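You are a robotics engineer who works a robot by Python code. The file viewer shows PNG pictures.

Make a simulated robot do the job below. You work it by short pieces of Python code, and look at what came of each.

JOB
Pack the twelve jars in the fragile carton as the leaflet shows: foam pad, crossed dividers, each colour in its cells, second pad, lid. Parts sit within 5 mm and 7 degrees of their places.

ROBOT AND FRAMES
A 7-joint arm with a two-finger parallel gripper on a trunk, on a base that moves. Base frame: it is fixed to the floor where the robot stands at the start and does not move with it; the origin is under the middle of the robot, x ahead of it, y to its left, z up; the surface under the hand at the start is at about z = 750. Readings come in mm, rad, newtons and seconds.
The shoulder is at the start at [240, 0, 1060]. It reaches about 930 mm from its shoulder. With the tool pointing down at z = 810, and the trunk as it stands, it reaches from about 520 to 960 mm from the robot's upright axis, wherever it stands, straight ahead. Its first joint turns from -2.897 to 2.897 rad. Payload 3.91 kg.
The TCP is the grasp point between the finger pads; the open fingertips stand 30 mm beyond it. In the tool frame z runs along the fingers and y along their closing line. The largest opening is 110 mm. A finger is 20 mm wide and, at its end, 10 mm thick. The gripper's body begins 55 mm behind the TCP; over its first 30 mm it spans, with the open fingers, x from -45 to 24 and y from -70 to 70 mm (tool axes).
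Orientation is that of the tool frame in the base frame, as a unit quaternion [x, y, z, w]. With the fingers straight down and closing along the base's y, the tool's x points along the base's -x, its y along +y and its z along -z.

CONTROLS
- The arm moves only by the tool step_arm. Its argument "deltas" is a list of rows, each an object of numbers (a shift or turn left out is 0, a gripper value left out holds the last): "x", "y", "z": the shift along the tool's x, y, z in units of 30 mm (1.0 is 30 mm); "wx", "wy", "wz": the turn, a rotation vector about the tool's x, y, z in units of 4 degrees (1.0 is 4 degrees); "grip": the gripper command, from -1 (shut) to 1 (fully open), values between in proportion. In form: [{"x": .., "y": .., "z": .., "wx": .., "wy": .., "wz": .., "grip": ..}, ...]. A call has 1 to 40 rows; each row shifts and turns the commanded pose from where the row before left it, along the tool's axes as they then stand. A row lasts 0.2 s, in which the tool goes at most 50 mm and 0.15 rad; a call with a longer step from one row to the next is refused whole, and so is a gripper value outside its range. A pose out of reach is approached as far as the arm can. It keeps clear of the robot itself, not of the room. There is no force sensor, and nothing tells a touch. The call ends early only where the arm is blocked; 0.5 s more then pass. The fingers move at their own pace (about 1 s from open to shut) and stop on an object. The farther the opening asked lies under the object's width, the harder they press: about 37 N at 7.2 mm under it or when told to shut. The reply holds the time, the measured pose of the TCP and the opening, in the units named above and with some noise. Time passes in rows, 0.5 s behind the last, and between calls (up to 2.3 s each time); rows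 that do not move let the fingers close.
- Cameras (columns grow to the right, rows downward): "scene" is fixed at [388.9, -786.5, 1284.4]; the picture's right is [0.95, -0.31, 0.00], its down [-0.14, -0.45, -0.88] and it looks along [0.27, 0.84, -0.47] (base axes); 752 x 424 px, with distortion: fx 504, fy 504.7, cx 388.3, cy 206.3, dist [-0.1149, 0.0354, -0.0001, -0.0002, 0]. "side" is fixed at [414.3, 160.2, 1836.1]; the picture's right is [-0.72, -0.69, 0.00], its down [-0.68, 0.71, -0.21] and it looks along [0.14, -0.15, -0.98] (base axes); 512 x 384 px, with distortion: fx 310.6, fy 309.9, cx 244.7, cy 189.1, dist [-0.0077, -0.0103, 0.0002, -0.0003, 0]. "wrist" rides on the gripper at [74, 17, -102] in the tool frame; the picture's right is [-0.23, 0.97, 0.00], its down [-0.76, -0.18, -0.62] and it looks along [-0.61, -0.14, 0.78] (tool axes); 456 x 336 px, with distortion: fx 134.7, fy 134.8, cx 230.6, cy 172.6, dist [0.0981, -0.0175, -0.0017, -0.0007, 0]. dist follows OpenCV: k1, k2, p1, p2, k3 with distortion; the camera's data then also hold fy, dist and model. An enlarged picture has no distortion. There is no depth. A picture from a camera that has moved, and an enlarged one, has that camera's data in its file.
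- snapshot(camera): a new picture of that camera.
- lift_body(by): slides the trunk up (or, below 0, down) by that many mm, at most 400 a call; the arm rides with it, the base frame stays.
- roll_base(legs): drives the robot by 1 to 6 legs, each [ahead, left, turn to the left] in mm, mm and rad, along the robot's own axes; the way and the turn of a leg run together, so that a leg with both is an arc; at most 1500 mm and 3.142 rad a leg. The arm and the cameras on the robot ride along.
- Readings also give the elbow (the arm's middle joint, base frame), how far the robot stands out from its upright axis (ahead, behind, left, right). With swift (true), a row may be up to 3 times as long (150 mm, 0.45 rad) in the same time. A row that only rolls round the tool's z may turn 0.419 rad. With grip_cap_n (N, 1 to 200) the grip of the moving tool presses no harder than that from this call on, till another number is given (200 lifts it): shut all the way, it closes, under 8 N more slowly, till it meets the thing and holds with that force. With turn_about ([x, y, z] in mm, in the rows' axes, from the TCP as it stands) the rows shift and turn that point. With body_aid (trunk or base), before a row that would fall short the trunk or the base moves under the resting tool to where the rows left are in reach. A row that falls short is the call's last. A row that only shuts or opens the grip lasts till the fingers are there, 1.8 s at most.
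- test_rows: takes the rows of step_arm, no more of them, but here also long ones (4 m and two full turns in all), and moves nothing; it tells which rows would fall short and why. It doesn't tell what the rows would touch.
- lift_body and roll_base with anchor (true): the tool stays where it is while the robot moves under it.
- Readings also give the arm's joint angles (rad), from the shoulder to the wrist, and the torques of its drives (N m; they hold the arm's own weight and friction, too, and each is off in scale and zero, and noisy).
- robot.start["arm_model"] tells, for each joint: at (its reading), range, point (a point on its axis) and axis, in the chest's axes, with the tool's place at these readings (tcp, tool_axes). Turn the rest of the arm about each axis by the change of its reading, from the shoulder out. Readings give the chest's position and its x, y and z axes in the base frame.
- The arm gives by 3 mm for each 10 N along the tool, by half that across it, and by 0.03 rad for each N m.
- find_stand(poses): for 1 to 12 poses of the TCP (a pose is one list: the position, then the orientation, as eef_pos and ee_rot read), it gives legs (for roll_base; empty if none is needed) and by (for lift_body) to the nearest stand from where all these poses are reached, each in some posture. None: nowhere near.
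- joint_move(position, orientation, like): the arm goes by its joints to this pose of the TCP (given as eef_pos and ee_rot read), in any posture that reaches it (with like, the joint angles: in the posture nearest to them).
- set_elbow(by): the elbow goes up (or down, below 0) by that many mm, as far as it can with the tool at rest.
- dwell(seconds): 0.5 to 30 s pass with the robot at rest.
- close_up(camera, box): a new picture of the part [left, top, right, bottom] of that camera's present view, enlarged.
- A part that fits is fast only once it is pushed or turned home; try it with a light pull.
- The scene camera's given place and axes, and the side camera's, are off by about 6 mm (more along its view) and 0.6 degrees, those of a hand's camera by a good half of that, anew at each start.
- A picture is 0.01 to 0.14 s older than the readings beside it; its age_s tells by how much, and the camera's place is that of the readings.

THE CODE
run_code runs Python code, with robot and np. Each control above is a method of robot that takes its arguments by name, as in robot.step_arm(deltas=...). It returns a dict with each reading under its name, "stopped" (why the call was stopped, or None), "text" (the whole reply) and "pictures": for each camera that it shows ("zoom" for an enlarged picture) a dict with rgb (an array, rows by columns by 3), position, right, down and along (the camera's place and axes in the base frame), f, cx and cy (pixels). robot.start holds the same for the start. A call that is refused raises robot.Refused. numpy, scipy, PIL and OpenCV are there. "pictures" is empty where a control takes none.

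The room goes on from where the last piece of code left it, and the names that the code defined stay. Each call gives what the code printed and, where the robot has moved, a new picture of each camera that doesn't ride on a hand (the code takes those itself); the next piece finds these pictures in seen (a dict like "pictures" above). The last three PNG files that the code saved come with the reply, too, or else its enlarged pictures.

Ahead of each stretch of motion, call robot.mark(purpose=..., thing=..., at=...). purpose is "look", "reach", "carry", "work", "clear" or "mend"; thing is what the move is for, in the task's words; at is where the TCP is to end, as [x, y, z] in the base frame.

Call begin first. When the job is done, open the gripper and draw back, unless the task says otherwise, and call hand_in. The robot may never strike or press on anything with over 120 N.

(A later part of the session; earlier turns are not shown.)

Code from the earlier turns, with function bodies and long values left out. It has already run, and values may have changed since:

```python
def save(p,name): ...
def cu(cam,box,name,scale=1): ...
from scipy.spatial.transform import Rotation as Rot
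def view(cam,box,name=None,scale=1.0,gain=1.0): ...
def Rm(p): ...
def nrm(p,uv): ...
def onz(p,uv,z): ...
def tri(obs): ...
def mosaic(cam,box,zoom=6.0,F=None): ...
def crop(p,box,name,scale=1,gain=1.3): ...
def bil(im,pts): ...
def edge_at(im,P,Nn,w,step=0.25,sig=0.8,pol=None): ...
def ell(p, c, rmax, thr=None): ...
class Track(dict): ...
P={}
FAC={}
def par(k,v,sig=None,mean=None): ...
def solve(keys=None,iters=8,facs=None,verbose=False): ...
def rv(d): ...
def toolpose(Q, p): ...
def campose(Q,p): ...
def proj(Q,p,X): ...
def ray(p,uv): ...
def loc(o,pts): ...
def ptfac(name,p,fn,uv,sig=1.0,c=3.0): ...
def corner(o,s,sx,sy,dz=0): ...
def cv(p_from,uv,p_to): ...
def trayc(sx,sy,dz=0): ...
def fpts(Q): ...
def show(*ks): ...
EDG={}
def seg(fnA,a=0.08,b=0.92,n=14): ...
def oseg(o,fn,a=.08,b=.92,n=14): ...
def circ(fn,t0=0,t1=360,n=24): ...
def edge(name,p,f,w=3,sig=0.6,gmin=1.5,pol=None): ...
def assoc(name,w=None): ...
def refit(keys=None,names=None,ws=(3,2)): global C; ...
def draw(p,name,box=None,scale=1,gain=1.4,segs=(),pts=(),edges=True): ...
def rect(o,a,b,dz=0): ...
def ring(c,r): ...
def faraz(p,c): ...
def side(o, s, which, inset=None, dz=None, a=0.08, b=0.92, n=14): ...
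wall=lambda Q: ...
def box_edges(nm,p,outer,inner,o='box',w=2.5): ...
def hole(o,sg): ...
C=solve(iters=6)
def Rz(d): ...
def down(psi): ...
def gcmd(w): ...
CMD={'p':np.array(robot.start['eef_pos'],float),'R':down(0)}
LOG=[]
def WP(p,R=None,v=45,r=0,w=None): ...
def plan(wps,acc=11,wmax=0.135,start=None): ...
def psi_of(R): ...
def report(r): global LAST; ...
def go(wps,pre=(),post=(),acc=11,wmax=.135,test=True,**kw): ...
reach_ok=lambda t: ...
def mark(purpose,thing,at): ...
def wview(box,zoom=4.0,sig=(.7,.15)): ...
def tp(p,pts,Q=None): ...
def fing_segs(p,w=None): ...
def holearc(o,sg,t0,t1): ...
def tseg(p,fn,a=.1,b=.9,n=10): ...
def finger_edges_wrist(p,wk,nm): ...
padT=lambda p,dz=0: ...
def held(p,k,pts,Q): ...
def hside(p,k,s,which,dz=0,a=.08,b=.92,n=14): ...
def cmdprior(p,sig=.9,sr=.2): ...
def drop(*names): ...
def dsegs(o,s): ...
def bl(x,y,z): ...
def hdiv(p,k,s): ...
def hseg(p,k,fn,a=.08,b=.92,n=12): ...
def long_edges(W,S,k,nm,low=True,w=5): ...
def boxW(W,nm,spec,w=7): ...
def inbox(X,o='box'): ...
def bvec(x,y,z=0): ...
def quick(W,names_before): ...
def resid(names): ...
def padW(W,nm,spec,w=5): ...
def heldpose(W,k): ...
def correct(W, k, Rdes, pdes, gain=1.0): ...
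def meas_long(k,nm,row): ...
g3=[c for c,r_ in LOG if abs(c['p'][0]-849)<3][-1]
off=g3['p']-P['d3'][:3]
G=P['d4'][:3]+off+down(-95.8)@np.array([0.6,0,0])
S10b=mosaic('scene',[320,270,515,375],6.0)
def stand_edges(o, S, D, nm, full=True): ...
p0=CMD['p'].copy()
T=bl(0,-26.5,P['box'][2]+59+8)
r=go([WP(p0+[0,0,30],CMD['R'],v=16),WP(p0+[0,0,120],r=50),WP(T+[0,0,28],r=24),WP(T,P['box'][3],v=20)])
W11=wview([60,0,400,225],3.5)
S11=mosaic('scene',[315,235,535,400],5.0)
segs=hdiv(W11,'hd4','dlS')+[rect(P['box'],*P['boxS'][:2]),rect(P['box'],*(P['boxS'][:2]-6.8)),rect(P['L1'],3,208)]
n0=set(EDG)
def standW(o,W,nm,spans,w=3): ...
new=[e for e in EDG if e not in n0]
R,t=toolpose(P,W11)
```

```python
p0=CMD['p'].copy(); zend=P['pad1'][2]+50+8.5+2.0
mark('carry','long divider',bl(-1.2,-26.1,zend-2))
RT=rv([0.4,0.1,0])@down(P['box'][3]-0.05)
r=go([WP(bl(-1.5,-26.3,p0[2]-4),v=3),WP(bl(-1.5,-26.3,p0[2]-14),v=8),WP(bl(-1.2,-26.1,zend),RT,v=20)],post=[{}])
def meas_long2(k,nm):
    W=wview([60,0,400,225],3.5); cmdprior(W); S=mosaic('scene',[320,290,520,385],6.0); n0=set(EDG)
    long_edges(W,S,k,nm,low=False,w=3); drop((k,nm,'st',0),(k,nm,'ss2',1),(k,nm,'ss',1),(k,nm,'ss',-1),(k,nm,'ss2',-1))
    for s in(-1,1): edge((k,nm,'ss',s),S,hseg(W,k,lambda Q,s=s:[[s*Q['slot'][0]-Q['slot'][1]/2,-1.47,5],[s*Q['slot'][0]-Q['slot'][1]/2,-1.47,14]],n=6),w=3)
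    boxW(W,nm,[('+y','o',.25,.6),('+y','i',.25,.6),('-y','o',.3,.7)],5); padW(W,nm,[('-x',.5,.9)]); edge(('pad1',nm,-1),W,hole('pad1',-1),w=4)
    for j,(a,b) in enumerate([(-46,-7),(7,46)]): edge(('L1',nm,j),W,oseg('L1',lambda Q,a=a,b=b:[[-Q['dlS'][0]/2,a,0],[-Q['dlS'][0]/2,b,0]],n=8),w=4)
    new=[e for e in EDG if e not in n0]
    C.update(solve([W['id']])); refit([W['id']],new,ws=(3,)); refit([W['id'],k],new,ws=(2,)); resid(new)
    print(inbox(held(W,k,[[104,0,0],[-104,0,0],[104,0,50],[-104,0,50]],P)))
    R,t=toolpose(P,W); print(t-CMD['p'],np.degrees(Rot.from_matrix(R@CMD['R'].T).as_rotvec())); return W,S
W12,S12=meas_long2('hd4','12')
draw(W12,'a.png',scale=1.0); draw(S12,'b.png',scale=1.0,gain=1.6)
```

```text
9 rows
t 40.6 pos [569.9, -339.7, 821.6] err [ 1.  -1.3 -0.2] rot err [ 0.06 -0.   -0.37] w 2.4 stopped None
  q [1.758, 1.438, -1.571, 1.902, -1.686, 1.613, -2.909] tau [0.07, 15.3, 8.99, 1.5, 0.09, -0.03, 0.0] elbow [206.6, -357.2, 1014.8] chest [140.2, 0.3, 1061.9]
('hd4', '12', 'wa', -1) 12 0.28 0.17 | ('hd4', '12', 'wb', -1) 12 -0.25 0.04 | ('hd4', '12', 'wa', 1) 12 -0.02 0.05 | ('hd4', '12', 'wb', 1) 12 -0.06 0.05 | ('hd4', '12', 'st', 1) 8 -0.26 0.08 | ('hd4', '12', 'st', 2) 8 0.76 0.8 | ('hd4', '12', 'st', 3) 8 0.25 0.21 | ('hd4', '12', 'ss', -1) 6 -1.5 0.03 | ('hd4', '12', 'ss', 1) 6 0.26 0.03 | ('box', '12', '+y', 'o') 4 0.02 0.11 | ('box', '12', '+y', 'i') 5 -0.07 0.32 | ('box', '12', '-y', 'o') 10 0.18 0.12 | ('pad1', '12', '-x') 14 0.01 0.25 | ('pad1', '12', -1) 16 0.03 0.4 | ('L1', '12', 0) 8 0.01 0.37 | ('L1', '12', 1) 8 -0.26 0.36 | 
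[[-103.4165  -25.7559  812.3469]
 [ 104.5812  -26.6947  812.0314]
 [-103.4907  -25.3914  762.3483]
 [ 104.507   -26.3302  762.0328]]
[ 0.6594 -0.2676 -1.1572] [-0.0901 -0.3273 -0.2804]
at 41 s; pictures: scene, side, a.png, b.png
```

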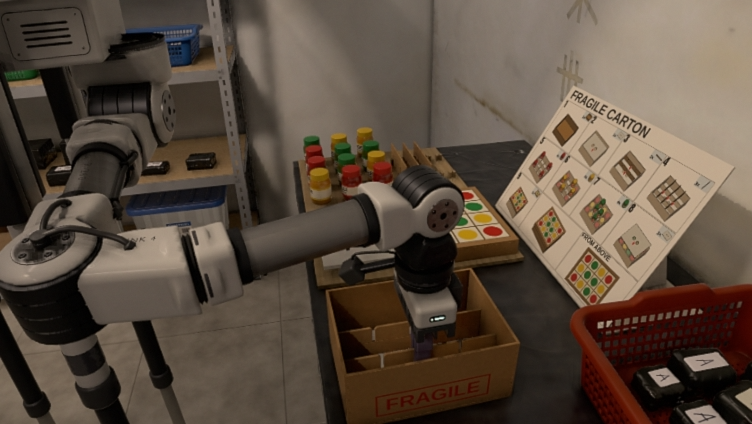

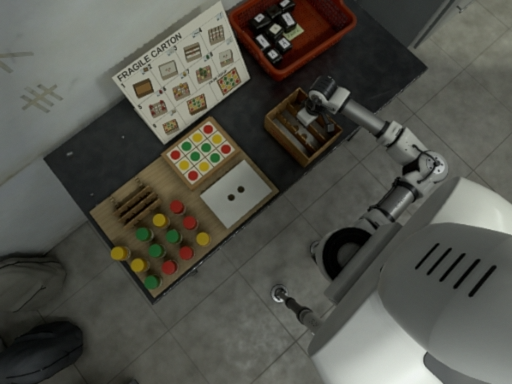

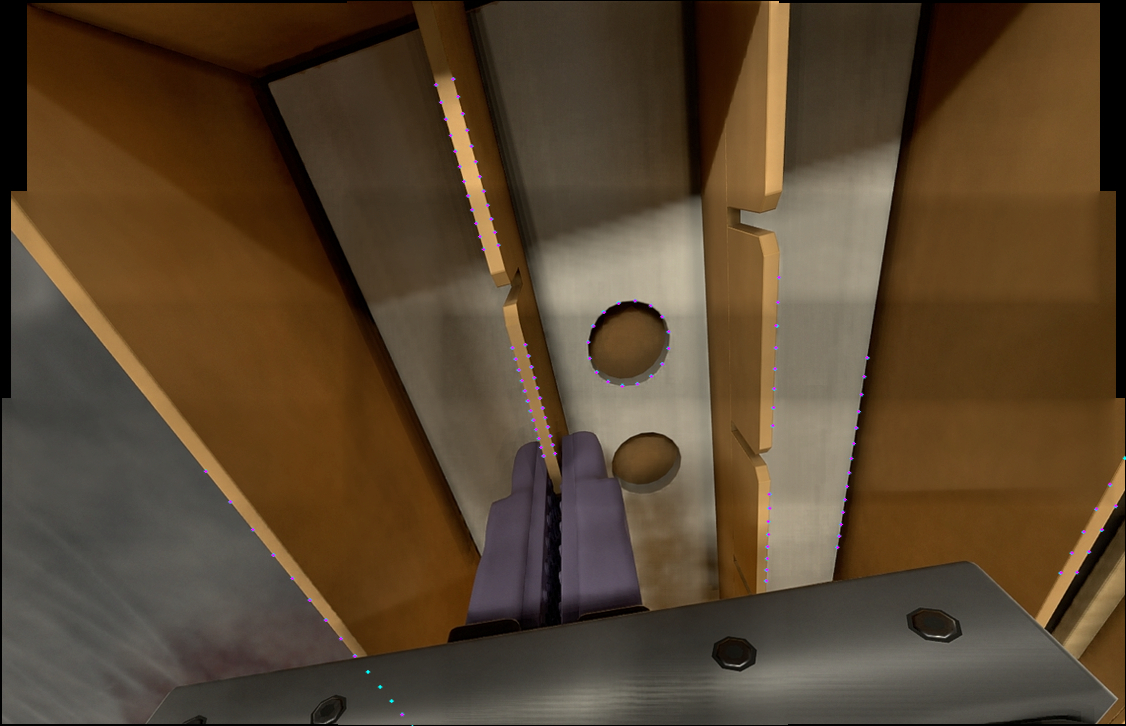

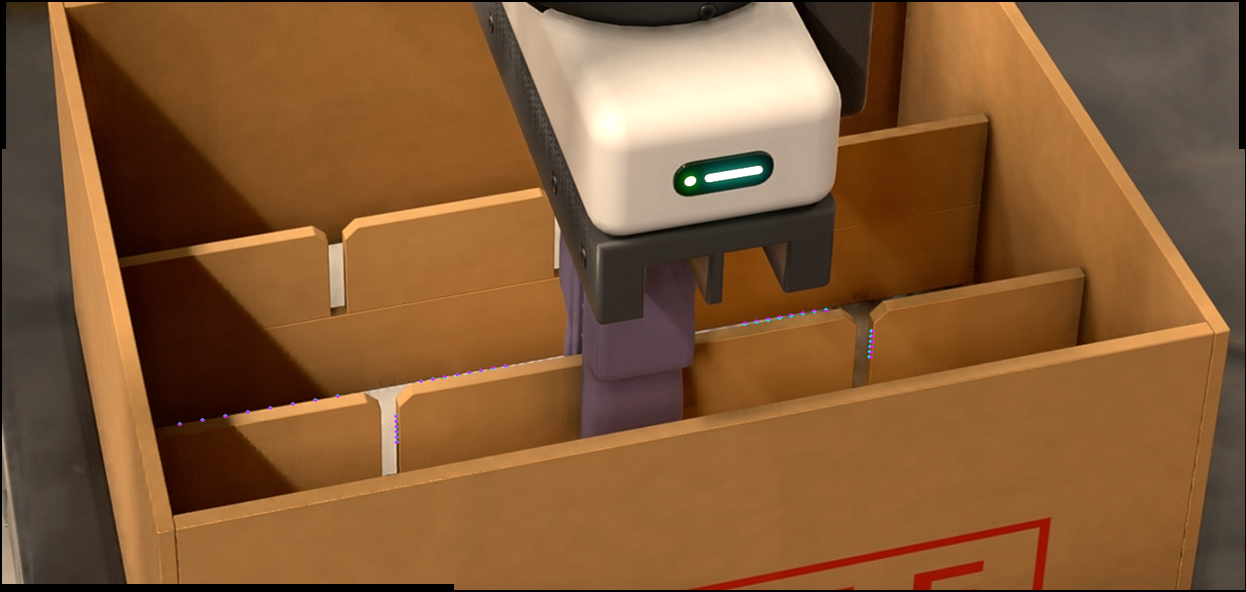

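```python
drop(('box','12','-y','o'),('hd4','12','ss',-1))
T=CMD['p']+bvec(-0.6,0.15,-0.8)
mark('carry','long divider',T)
r=go([WP(T,rv([-0.25,0,0.08])@CMD['R'],v=2)],post=[{},{'grip':gcmd(9)},{}])
S9=view('scene',[330,290,520,385],'a.png',1.6,1.6); w=view('wrist',[160,60,300,200],'b.png',2.2,1.5)
```

```text
4 rows
t 42.1 pos [568.4, -339.0, 820.9] err [ 0.  -0.8 -0.1] rot err [-0.14  0.01  0.12] w 11.4 stopped None
  q [1.759, 1.442, -1.574, 1.909, -1.693, 1.613, -2.911] tau [-0.24, 15.48, 8.91, 1.04, -0.03, -0.04, 0.01] elbow [209.8, -356.5, 1016.7] chest [140.2, 0.3, 1061.9]
at 42 s; pictures: scene, side, a.png, b.png
```

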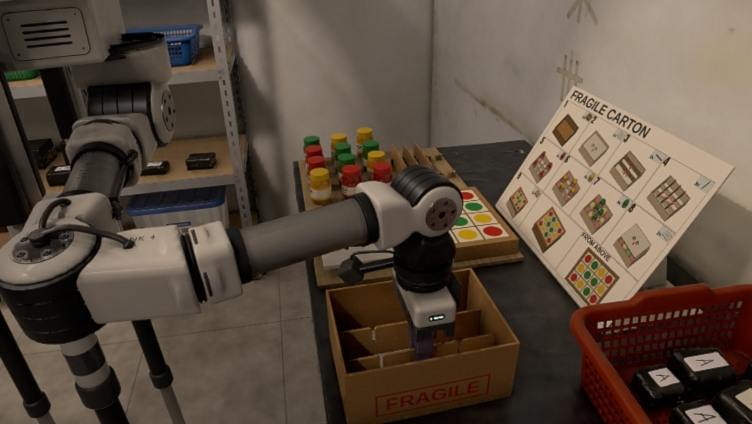

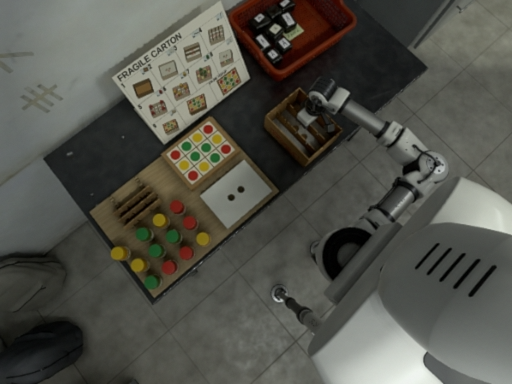

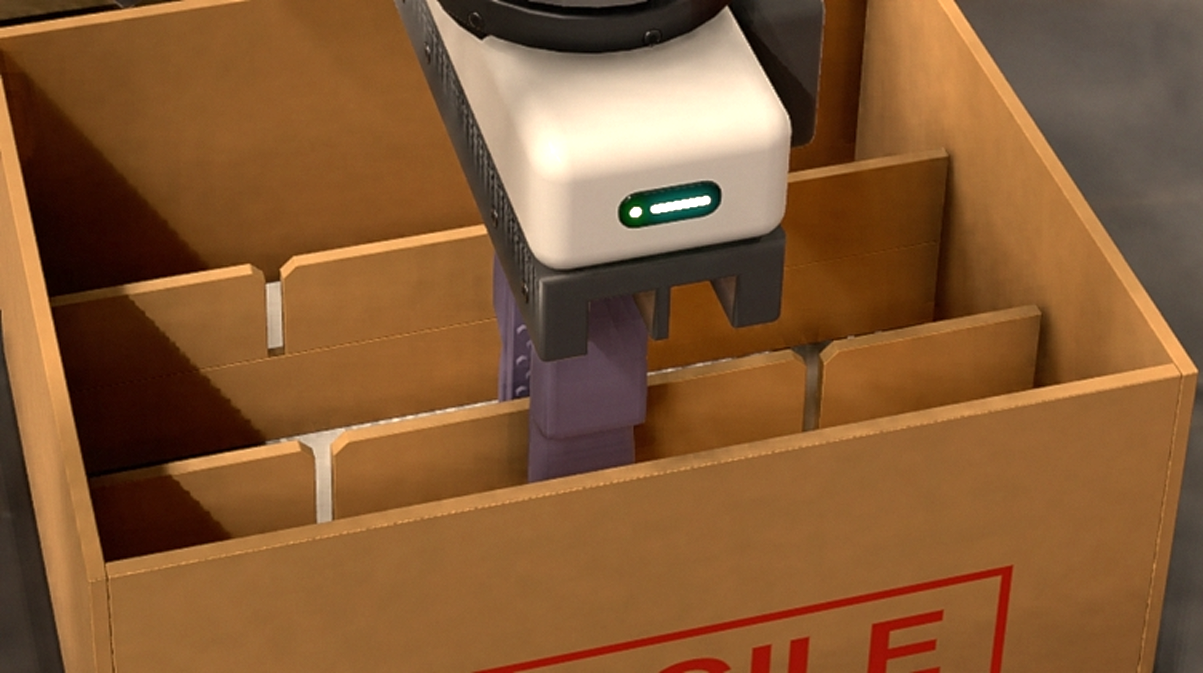

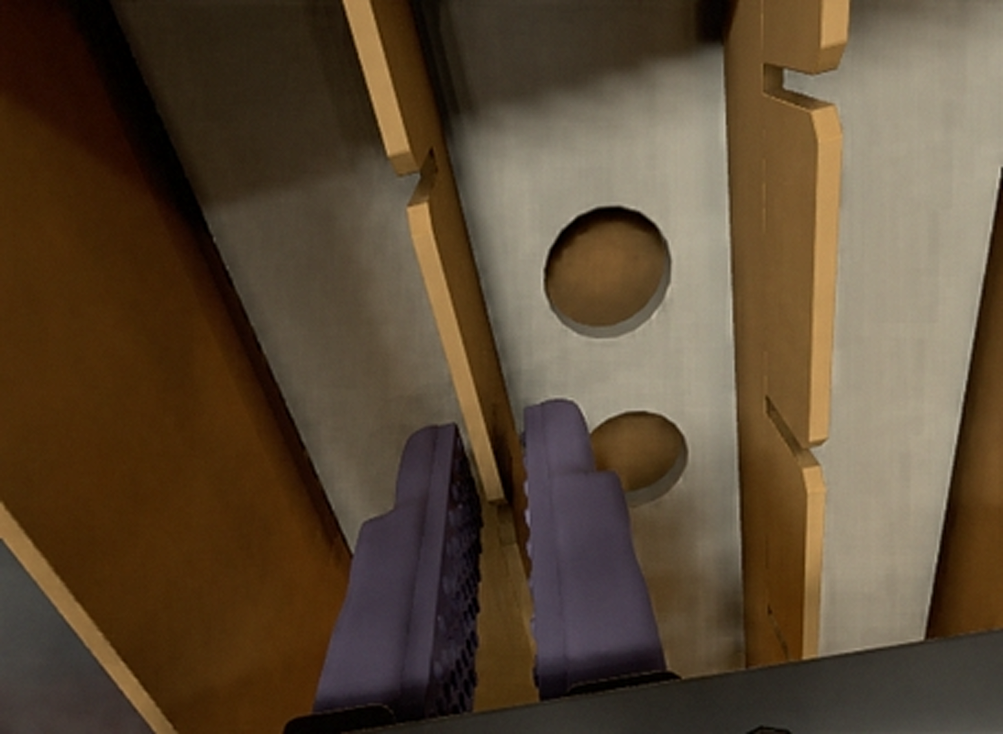

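```python
def to_short(o,first_up=26):
    p0=CMD['p'].copy(); G=P[o][:3]+[-0.3,-0.9,9.6]
    mark('reach','short divider',G)
    return go([WP(p0+[0,0,first_up],CMD['R'],v=12,w=20),WP(p0+[0,0,100],r=40),WP(G+[0,0,85],r=45),WP(G+[0,0,30],P[o][3]-90,v=25),WP(G,v=12)])
mark('clear','long divider',CMD['p']+[0,0,80])
r=to_short('d2')
S13=mosaic('scene',[320,270,520,385],6.0); D13=view('side',[255,85,350,170],None,1.0)
par('L2',[*bl(0,-25.9,811.5),P['box'][3]-90-0.2]); FAC['L2z']=dict(fn=lambda Q:np.array([Q['L2'][2]-Q['dlS'][2]-Q['pad1'][2]])/0.1,c=0)
stand_edges('L2',S13,None,'13',full=False); refit(['L2'],[k for k in EDG if k[0]=='L2']); resid([k for k in EDG if k[0]=='L2'])
for o in('L1','L2'): print(o,inbox(loc(P[o],[[0,-104,0],[0,104,0]])))
draw(S13,'a.png',segs=[rect(P['L1'],3,208)],scale=1.0,gain=1.6); draw(D13,'c.png',segs=[rect(P[o],3,208) for o in('L1','L2')],scale=2.2)
W13=wview([150,60,320,200],4.0); draw(W13,'b.png',segs=[rect(P['d2'],3,154.6)],scale=1.6)
```

```text
26 rows
t 47.6 pos [818.1, 287.3, 818.5] err [-0.7  0.   0.3] rot err [0.01 0.16 0.1 ] w 20.5 stopped None
  q [0.099, 1.553, -1.649, 1.121, -1.548, 1.494, -0.449] tau [-0.11, 21.6, 7.81, 0.03, -0.13, -0.15, 0.02] elbow [601.8, 0.2, 1051.5] chest [140.1, -0.1, 1059.2]
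('L2', '13', 'st', 0) 8 0.04 0.18 | ('L2', '13', 'st', 1) 8 -0.18 0.09 | ('L2', '13', 'st', 2) 8 -0.14 0.05 | ('L2', '13', 'st', 3) 8 1.24 1.03 | ('L2', '13', 'ss', -1) 6 1.86 0.0 | ('L2', '13', 'ss', 0) 6 -0.22 0.15 | ('L2', '13', 'ss', 1) 6 0.04 0.82 | 
L1 [[-104.2919   27.5445  811.5096]
 [ 103.7076   27.0933  811.5096]]
L2 [[-104.1167  -25.0117  811.4942]
 [ 103.8822  -25.706   811.4942]]
at 48 s; pictures: scene, side, a.png, c.png, b.png
```

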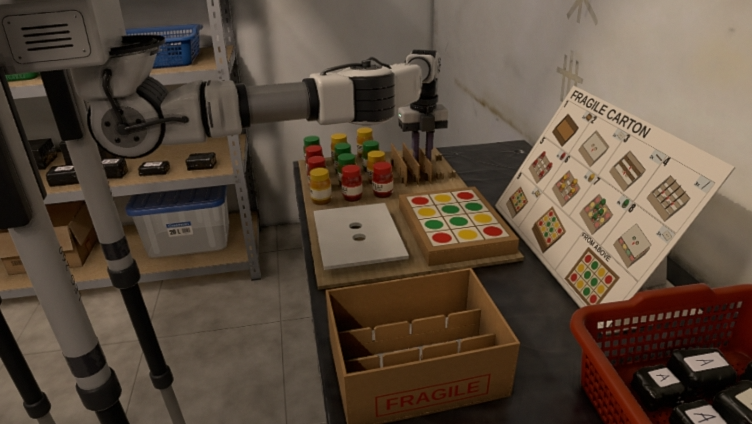

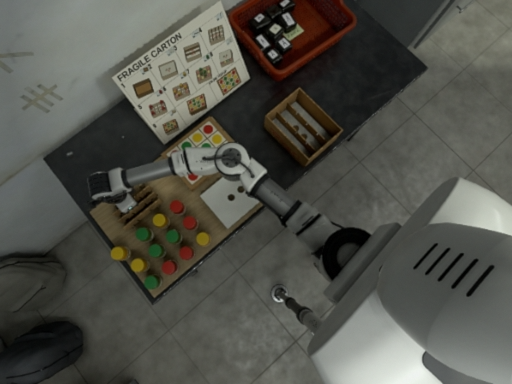

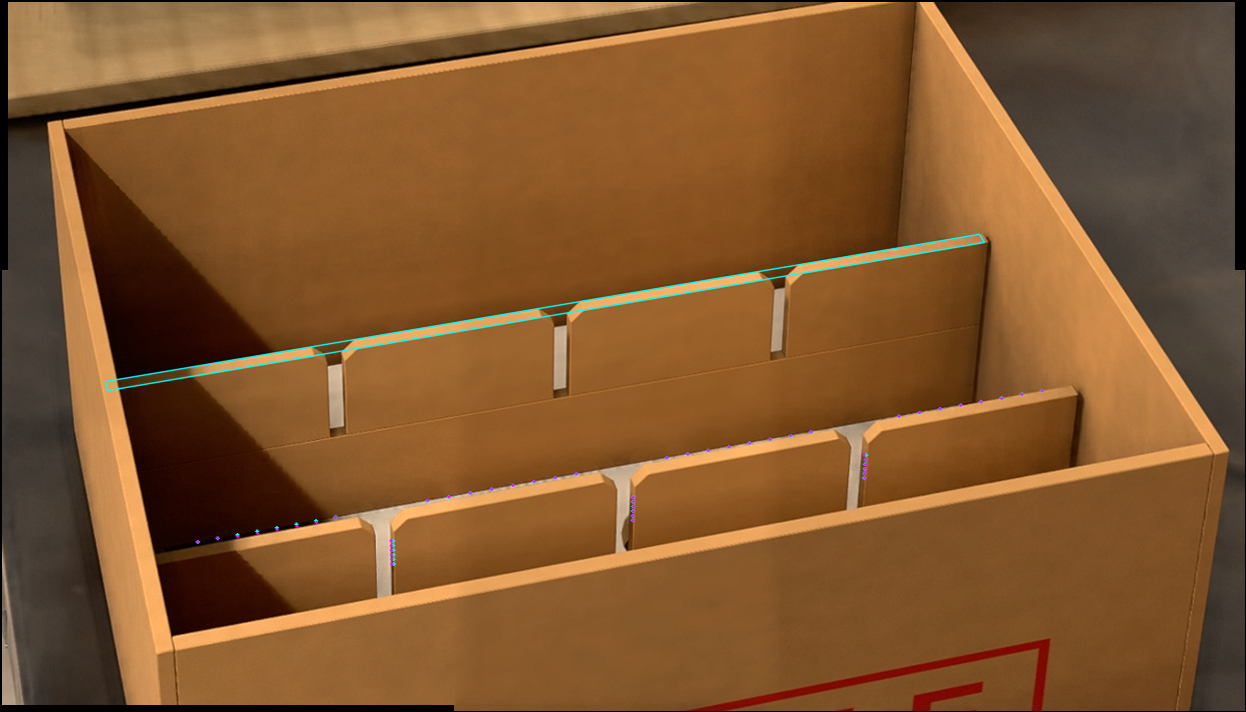

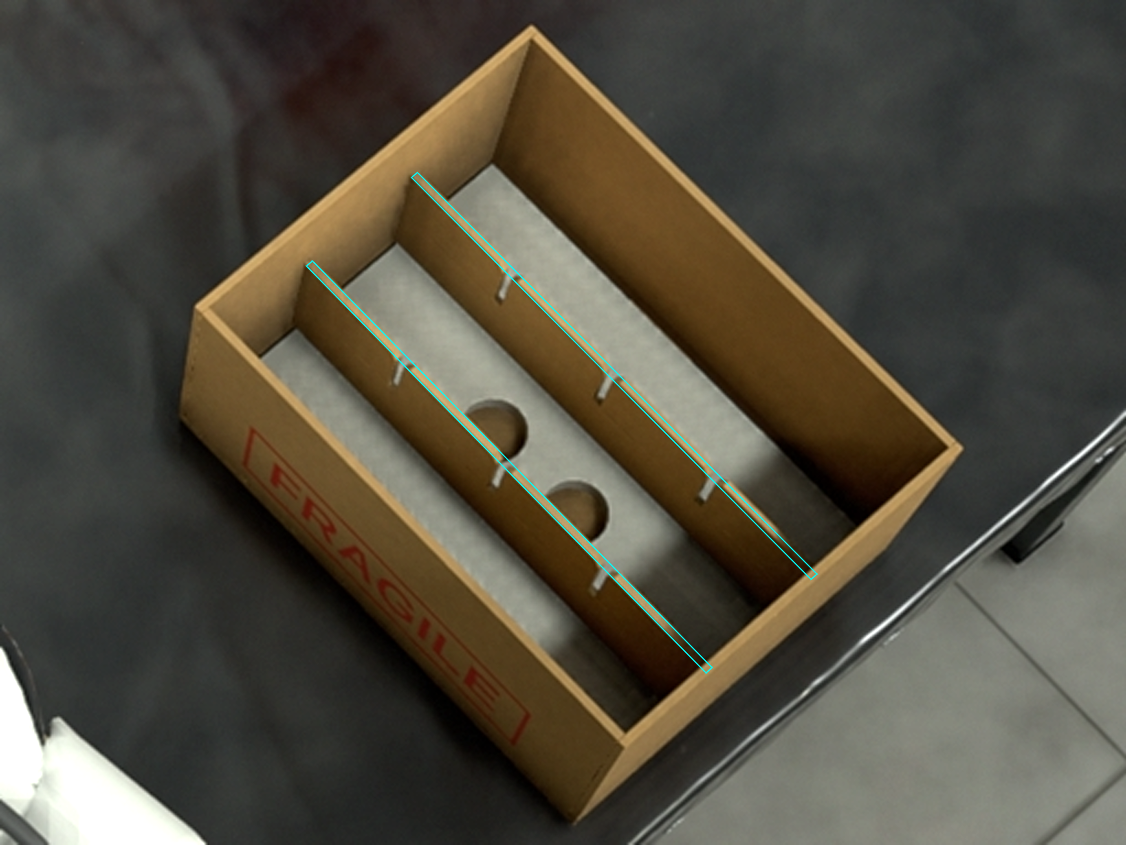

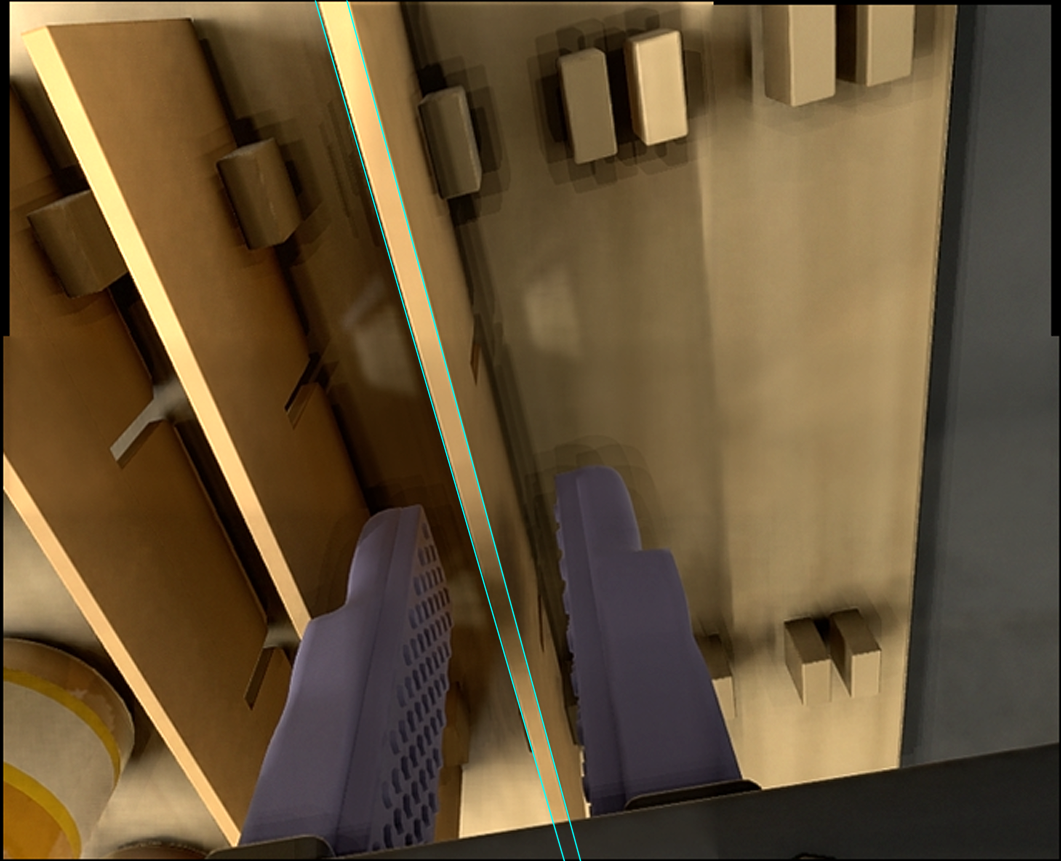

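```python
drop(('L2','13','st',3),('L2','13','ss',-1))
def carry_short(xs,k,nm):
    mark('reach','short divider',CMD['p'])
    r=go([],post=[{'grip':-1}]); assert 0.2<r['gripper_width']<4.5
    p0=CMD['p'].copy(); T=bl(xs-0.5,0.2,P['box'][2]+59.5+7)
    mark('carry','short divider',bl(xs,0.6,821))
    r=go([WP(p0+[0,0,30],CMD['R'],v=16),WP(p0+[0,0,120],r=50),WP(T+[0,0,28],r=24),WP(T,P['box'][3]-90,v=20)],post=[{}])
    W=wview([40,0,440,225],3.5); cmdprior(W); S=mosaic('scene',[320,225,525,385],5.0)
    par(k,[0,0,9.4,0,0,0],[1.5,.3,1.5,.3,1,.3])
    return W,S
W14,S14=carry_short(-0.2,'hs1','14')
def carton_segs(): return [rect(P['box'],*P['boxS'][:2]),rect(P['box'],*(P['boxS'][:2]-6.8)),rect(P['L1'],3,208),rect(P['L2'],3,208)]
draw(W14,'a.png',segs=hdiv(W14,'hs1','dsS')+carton_segs(),scale=1.0); draw(S14,'b.png',segs=hdiv(W14,'hs1','dsS')[:1],scale=1.2,gain=1.6)
```

```text
1 rows
t 48.8 pos [818.1, 287.3, 818.6] err [-0.7  0.   0.4] rot err [0.01 0.16 0.1 ] w 1.9 stopped None
  q [0.099, 1.553, -1.649, 1.121, -1.548, 1.494, -0.449] tau [-0.19, 20.9, 7.96, -0.08, -0.03, -0.08, 0.01] elbow [601.8, 0.2, 1051.5] chest [140.1, -0.1, 1059.2]
23 rows
t 53.6 pos [573.3, -310.7, 912.5] err [1.6 1.5 1.4] rot err [0.25 0.07 0.07] w 1.9 stopped None
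  q [1.735, 1.621, -1.459, 1.957, -1.478, 1.656, -1.26] tau [-0.58, 15.1, 8.73, -0.42, -0.05, -0.08, 0.07] elbow [216.1, -360.4, 1081.6] chest [139.8, -0.8, 1062.3]
at 54 s; pictures: scene, side, a.png, b.png
```

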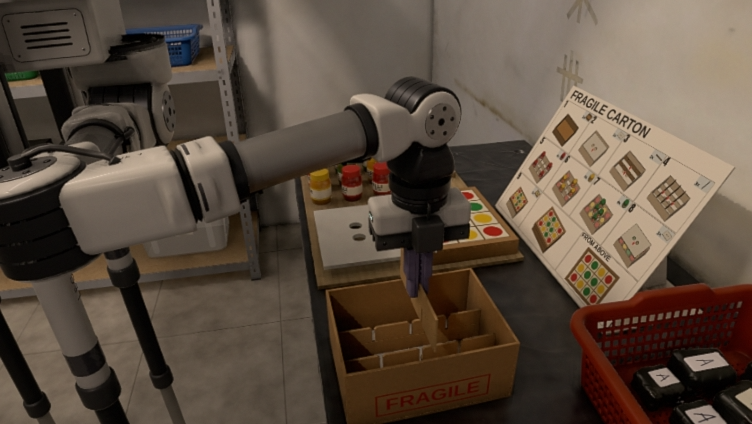

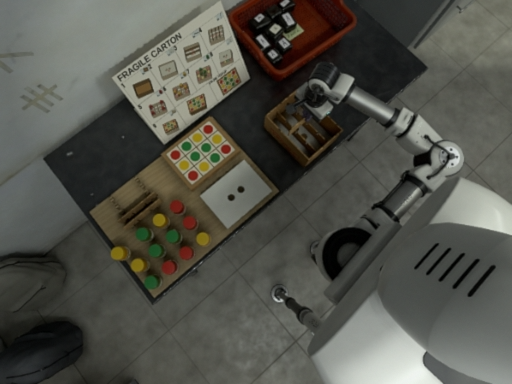

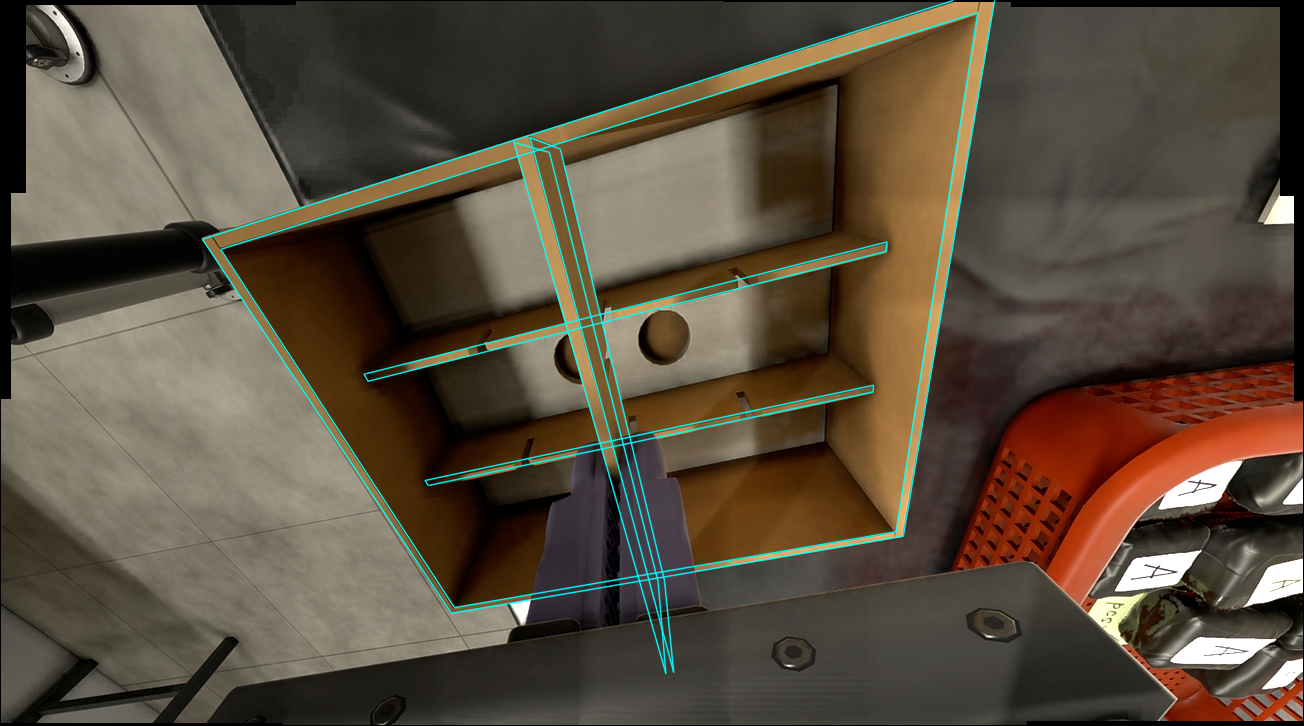

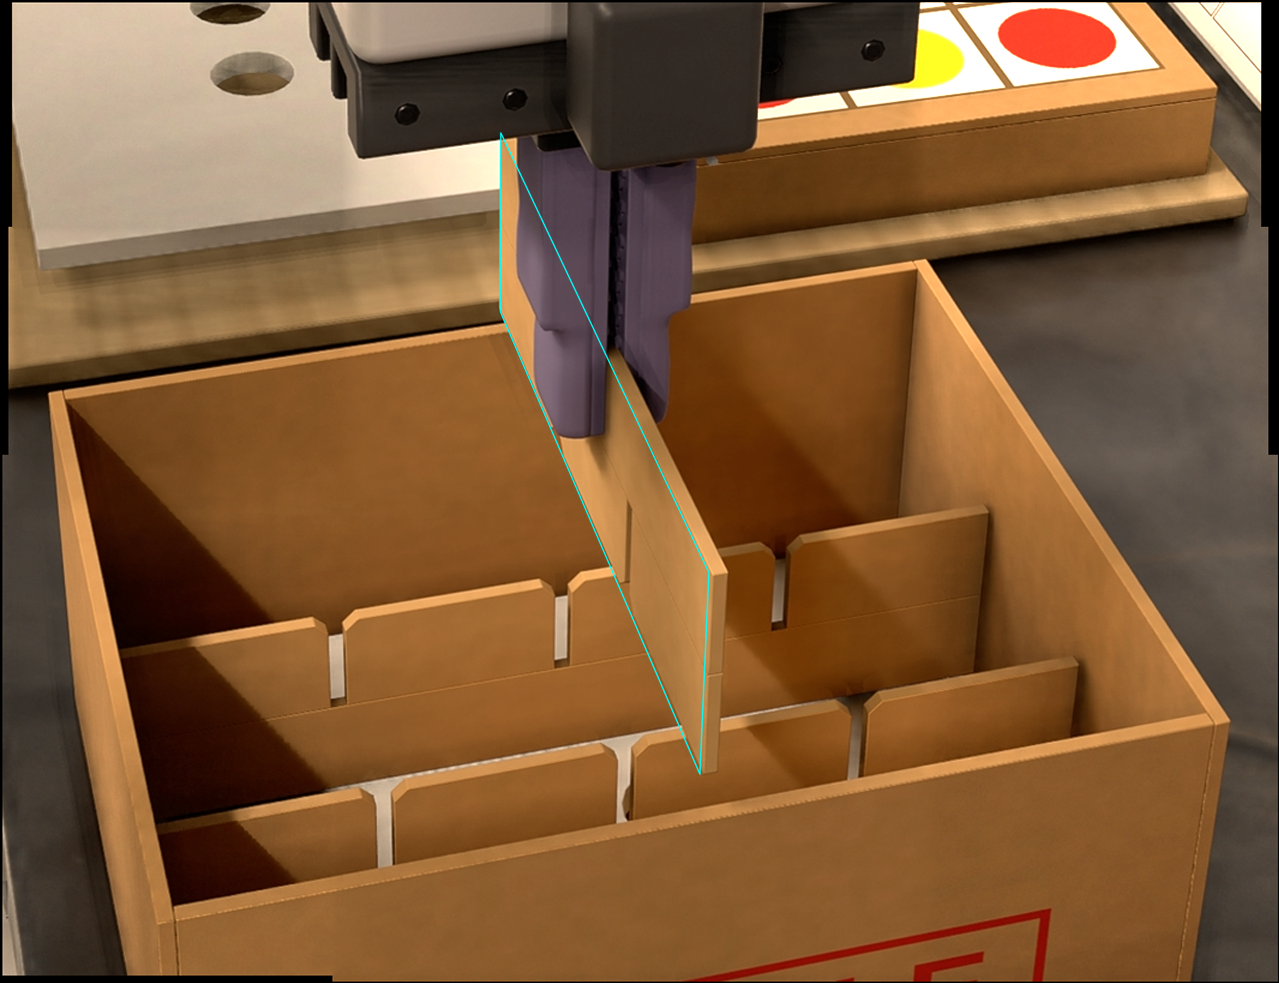

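```python
def short_edges(W,S,k,nm,high=True):
    L=lambda Q:Q['dsS'][1]/2; t=lambda Q:Q['dsS'][0]/2; h=lambda Q:Q['dsS'][2]
    for s in(-1,1): edge((k,nm,'wa',s),W,hseg(W,k,lambda Q,s=s:[[14,s*t(Q),0],[70,s*t(Q),0]],n=14),w=3)
    edge((k,nm,'wend'),W,hseg(W,k,lambda Q:[[L(Q),-1,0],[L(Q),1,0]],n=4),w=7,sig=1)
    if S is None: return
    edge((k,nm,'st'),S,hseg(W,k,lambda Q:[[-30,t(Q),0],[-L(Q),t(Q),0]]),w=4)
    if high:
        edge((k,nm,'sv'),S,hseg(W,k,lambda Q:[[-L(Q),t(Q),0],[-L(Q),t(Q),h(Q)]]),w=4)
        edge((k,nm,'sb'),S,hseg(W,k,lambda Q:[[-L(Q),-t(Q),h(Q)],[-32,-t(Q),h(Q)]]),w=4)
        edge((k,nm,'se'),S,hseg(W,k,lambda Q:[[-L(Q),-1,h(Q)],[-L(Q),1,h(Q)]],n=4),w=6)
        edge((k,nm,'sf'),S,hseg(W,k,lambda Q:[[L(Q),-t(Q),5],[L(Q),-t(Q),45]]),w=4)
def longs_in_W(W,nm,xs,w=3):
    for o in('L1','L2'):
        for j,(a,b) in enumerate([(-100,-60),(-46,-7),(7,46),(60,100)]):
            lo,hi=(xs-8,xs+12) if o=='L1' else (xs-32,xs+25)
            if b>lo and a<hi:
                if b-hi>lo-a: a=max(a,hi)
                else: b=min(b,lo)
            if b-a>10: edge((o,nm,j),W,oseg(o,lambda Q,a=a,b=b:[[Q['dlS'][0]/2,a,0],[Q['dlS'][0]/2,b,0]],n=8),w=w)
def rep_short(W,k):
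    print('held',P[k].round(2)); print(inbox(held(W,k,[[77.3,0,0],[-77.3,0,0],[77.3,0,50],[-77.3,0,50]],P)).round(2))
    for o in('L1','L2'): print(o,inbox(loc(P[o],[[0,-53,0],[0,0,0],[0,53,0]]))[:,:2].round(2).tolist())
    R,t=toolpose(P,W); print('track err',(t-W['cmd']['p']).round(2),np.degrees(Rot.from_matrix(R@W['cmd']['R'].T).as_rotvec()).round(2))
n0=set(EDG); short_edges(W14,S14,'hs1','14')
boxW(W14,'W14',[(e,io,a,b) for e,a,b in[('+y',.05,.45),('-x',.05,.95),('+x',.05,.9),('-y',.65,.97)] for io in 'oi'],2.5)
longs_in_W(W14,'W14',0)
new=[e for e in EDG if e not in n0]; refit([W14['id'],'hs1'],new); refit(names=new,ws=(2,)); resid(new); rep_short(W14,'hs1'); show('dsS','boxS','box')
draw(W14,'a.png',scale=1.0); draw(S14,'b.png',[350,80,700,700],scale=1.8,gain=1.6)
```

```text
('hs1', '14', 'wa', -1) 14 0.11 0.14 | ('hs1', '14', 'wa', 1) 14 -0.22 0.19 | ('hs1', '14', 'wend') 4 -0.07 0.03 | ('hs1', '14', 'st') 12 0.0 0.12 | ('hs1', '14', 'sv') 12 0.03 0.52 | ('hs1', '14', 'sb') 12 0.12 0.22 | ('hs1', '14', 'se') 4 0.09 0.02 | ('hs1', '14', 'sf') 12 -0.02 0.22 | ('box', 'W14', '+y', 'o') 14 -0.15 0.41 | ('box', 'W14', '+y', 'i') 14 -0.06 0.09 | ('box', 'W14', '-x', 'o') 14 -0.04 0.93 | ('box', 'W14', '-x', 'i') 14 -0.02 0.05 | ('box', 'W14', '+x', 'o') 14 0.08 0.06 | ('box', 'W14', '+x', 'i') 14 -0.07 0.09 | ('box', 'W14', '-y', 'o') 14 -0.1 0.07 | ('box', 'W14', '-y', 'i') 14 -0.13 0.08 | ('L1', 'W14', 0) 8 -0.23 0.13 | ('L1', 'W14', 1) 7 0.2 0.66 | ('L1', 'W14', 2) 8 0.45 0.81 | ('L1', 'W14', 3) 8 0.14 0.07 | ('L2', 'W14', 0) 8 0.43 0.1 | ('L2', 'W14', 1) 8 0.5 0.05 | ('L2', 'W14', 2) 8 -0.1 0.07 | ('L2', 'W14', 3) 8 -0.17 0.05 | 
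held [ 0.03  0.07  8.76 -0.08  0.29 -0.12]
[[  0.28  77.23 903.14]
 [  0.68 -77.37 902.51]
 [  0.35  77.44 853.14]
 [  0.75 -77.16 852.51]]
L1 [[-53.34, 27.29], [-0.34, 27.17], [52.66, 27.05]]
L2 [[-53.23, -25.78], [-0.23, -25.83], [52.77, -25.88]]
track err [ 1.1  -0.26  0.48] [-0.06  0.01  0.02]
dsS [  2.94 155.09  50.33] +- [0.03 0.33 0.2 ]
boxS [217.17 164.22  94.65   3.39] +- [0.13 0.11 0.11 0.02]
box [ 572.36 -312.35  844.62   -4.87] +- [0.19 0.18 0.31 0.04]
at 54 s; pictures: a.png, b.png
```

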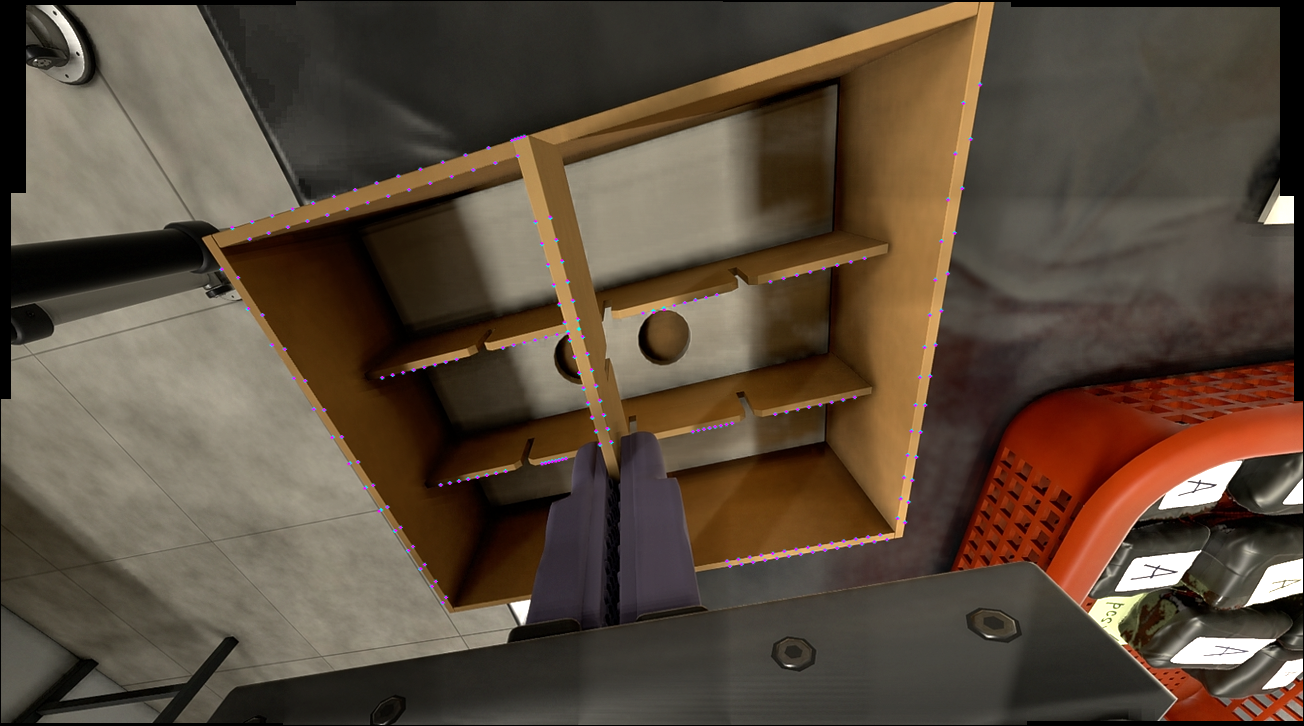

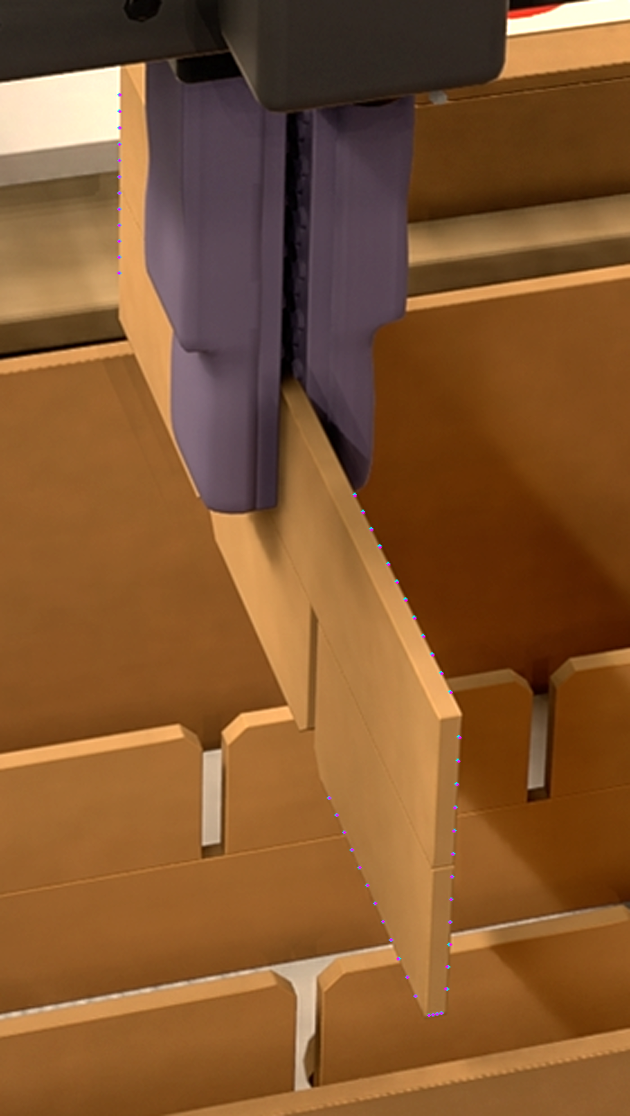

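```python
p0=CMD['p'].copy(); T=p0+bvec(-0.6,0.45,-39)
mark('carry','short divider',bl(-0.3,0.6,820.5))
r=go([WP(p0+bvec(-0.2,0.1,-12),v=8),WP(T,rv([0,0,-0.1])@CMD['R'],v=14)])
def meas_short(k,nm,xs):
    W=wview([40,0,440,225],3.5); cmdprior(W); S=mosaic('scene',[320,270,525,385],5.0); n0=set(EDG)
    short_edges(W,S,k,nm,high=False); longs_in_W(W,nm,xs,4)
    boxW(W,nm,[(e,io,a,b) for e,a,b in[('+y',.05+max(0,xs/217),.4+xs/217),('-x',.4,.95),('+x',.2,.8)] for io in 'oi'],5)
    new=[e for e in EDG if e not in n0]; C.update(solve([W['id']])); refit([W['id']],new); resid(new); rep_short(W,k); return W,S
W15,S15=meas_short('hs1','15',0)
draw(W15,'a.png',scale=1.0); draw(S15,'b.png',scale=1.2,gain=1.6)
```

```text
5 rows
t 55.0 pos [571.3, -311.2, 871.3] err [ 0.2  0.5 -0.8] rot err [0.25 0.07 0.17] w 1.9 stopped None
  q [1.742, 1.574, -1.532, 1.974, -1.548, 1.606, -1.257] tau [-0.08, 14.76, 8.8, 0.27, -0.11, -0.12, 0.03] elbow [213.8, -360.9, 1063.4] chest [139.8, -0.8, 1062.3]
('hs1', '15', 'wa', -1) 14 0.15 0.12 | ('hs1', '15', 'wa', 1) 14 -0.13 0.19 | ('hs1', '15', 'wend') 4 1.21 0.05 | ('hs1', '15', 'st') 12 -0.07 0.1 | ('L1', '15', 0) 8 -0.19 0.12 | ('L1', '15', 1) 8 -0.16 0.18 | ('L1', '15', 2) 8 0.22 0.54 | ('L1', '15', 3) 8 0.11 0.1 | ('L2', '15', 0) 8 0.86 0.08 | ('L2', '15', 1) 8 -0.31 1.23 | ('L2', '15', 2) 8 0.02 0.15 | ('L2', '15', 3) 8 -0.39 0.13 | ('box', '15', '+y', 'o') 14 -0.11 0.32 | ('box', '15', '+y', 'i') 14 0.05 0.06 | ('box', '15', '-x', 'o') 14 0.48 0.09 | ('box', '15', '-x', 'i') 14 -0.35 0.07 | ('box', '15', '+x', 'o') 14 0.15 0.09 | ('box', '15', '+x', 'i') 14 -0.14 0.07 | 
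held [ 0.03  0.07  8.76 -0.08  0.29 -0.12]
[[ -1.41  78.02 863.28]
 [ -1.01 -76.58 862.6 ]
 [ -1.37  78.24 813.28]
 [ -0.97 -76.36 812.6 ]]
L1 [[-53.34, 27.29], [-0.34, 27.17], [52.66, 27.05]]
L2 [[-53.23, -25.78], [-0.23, -25.83], [52.77, -25.88]]
track err [ 0.05  0.16 -0.41] [-0.03  0.04  0.12]
at 55 s; pictures: scene, side, a.png, b.png
```

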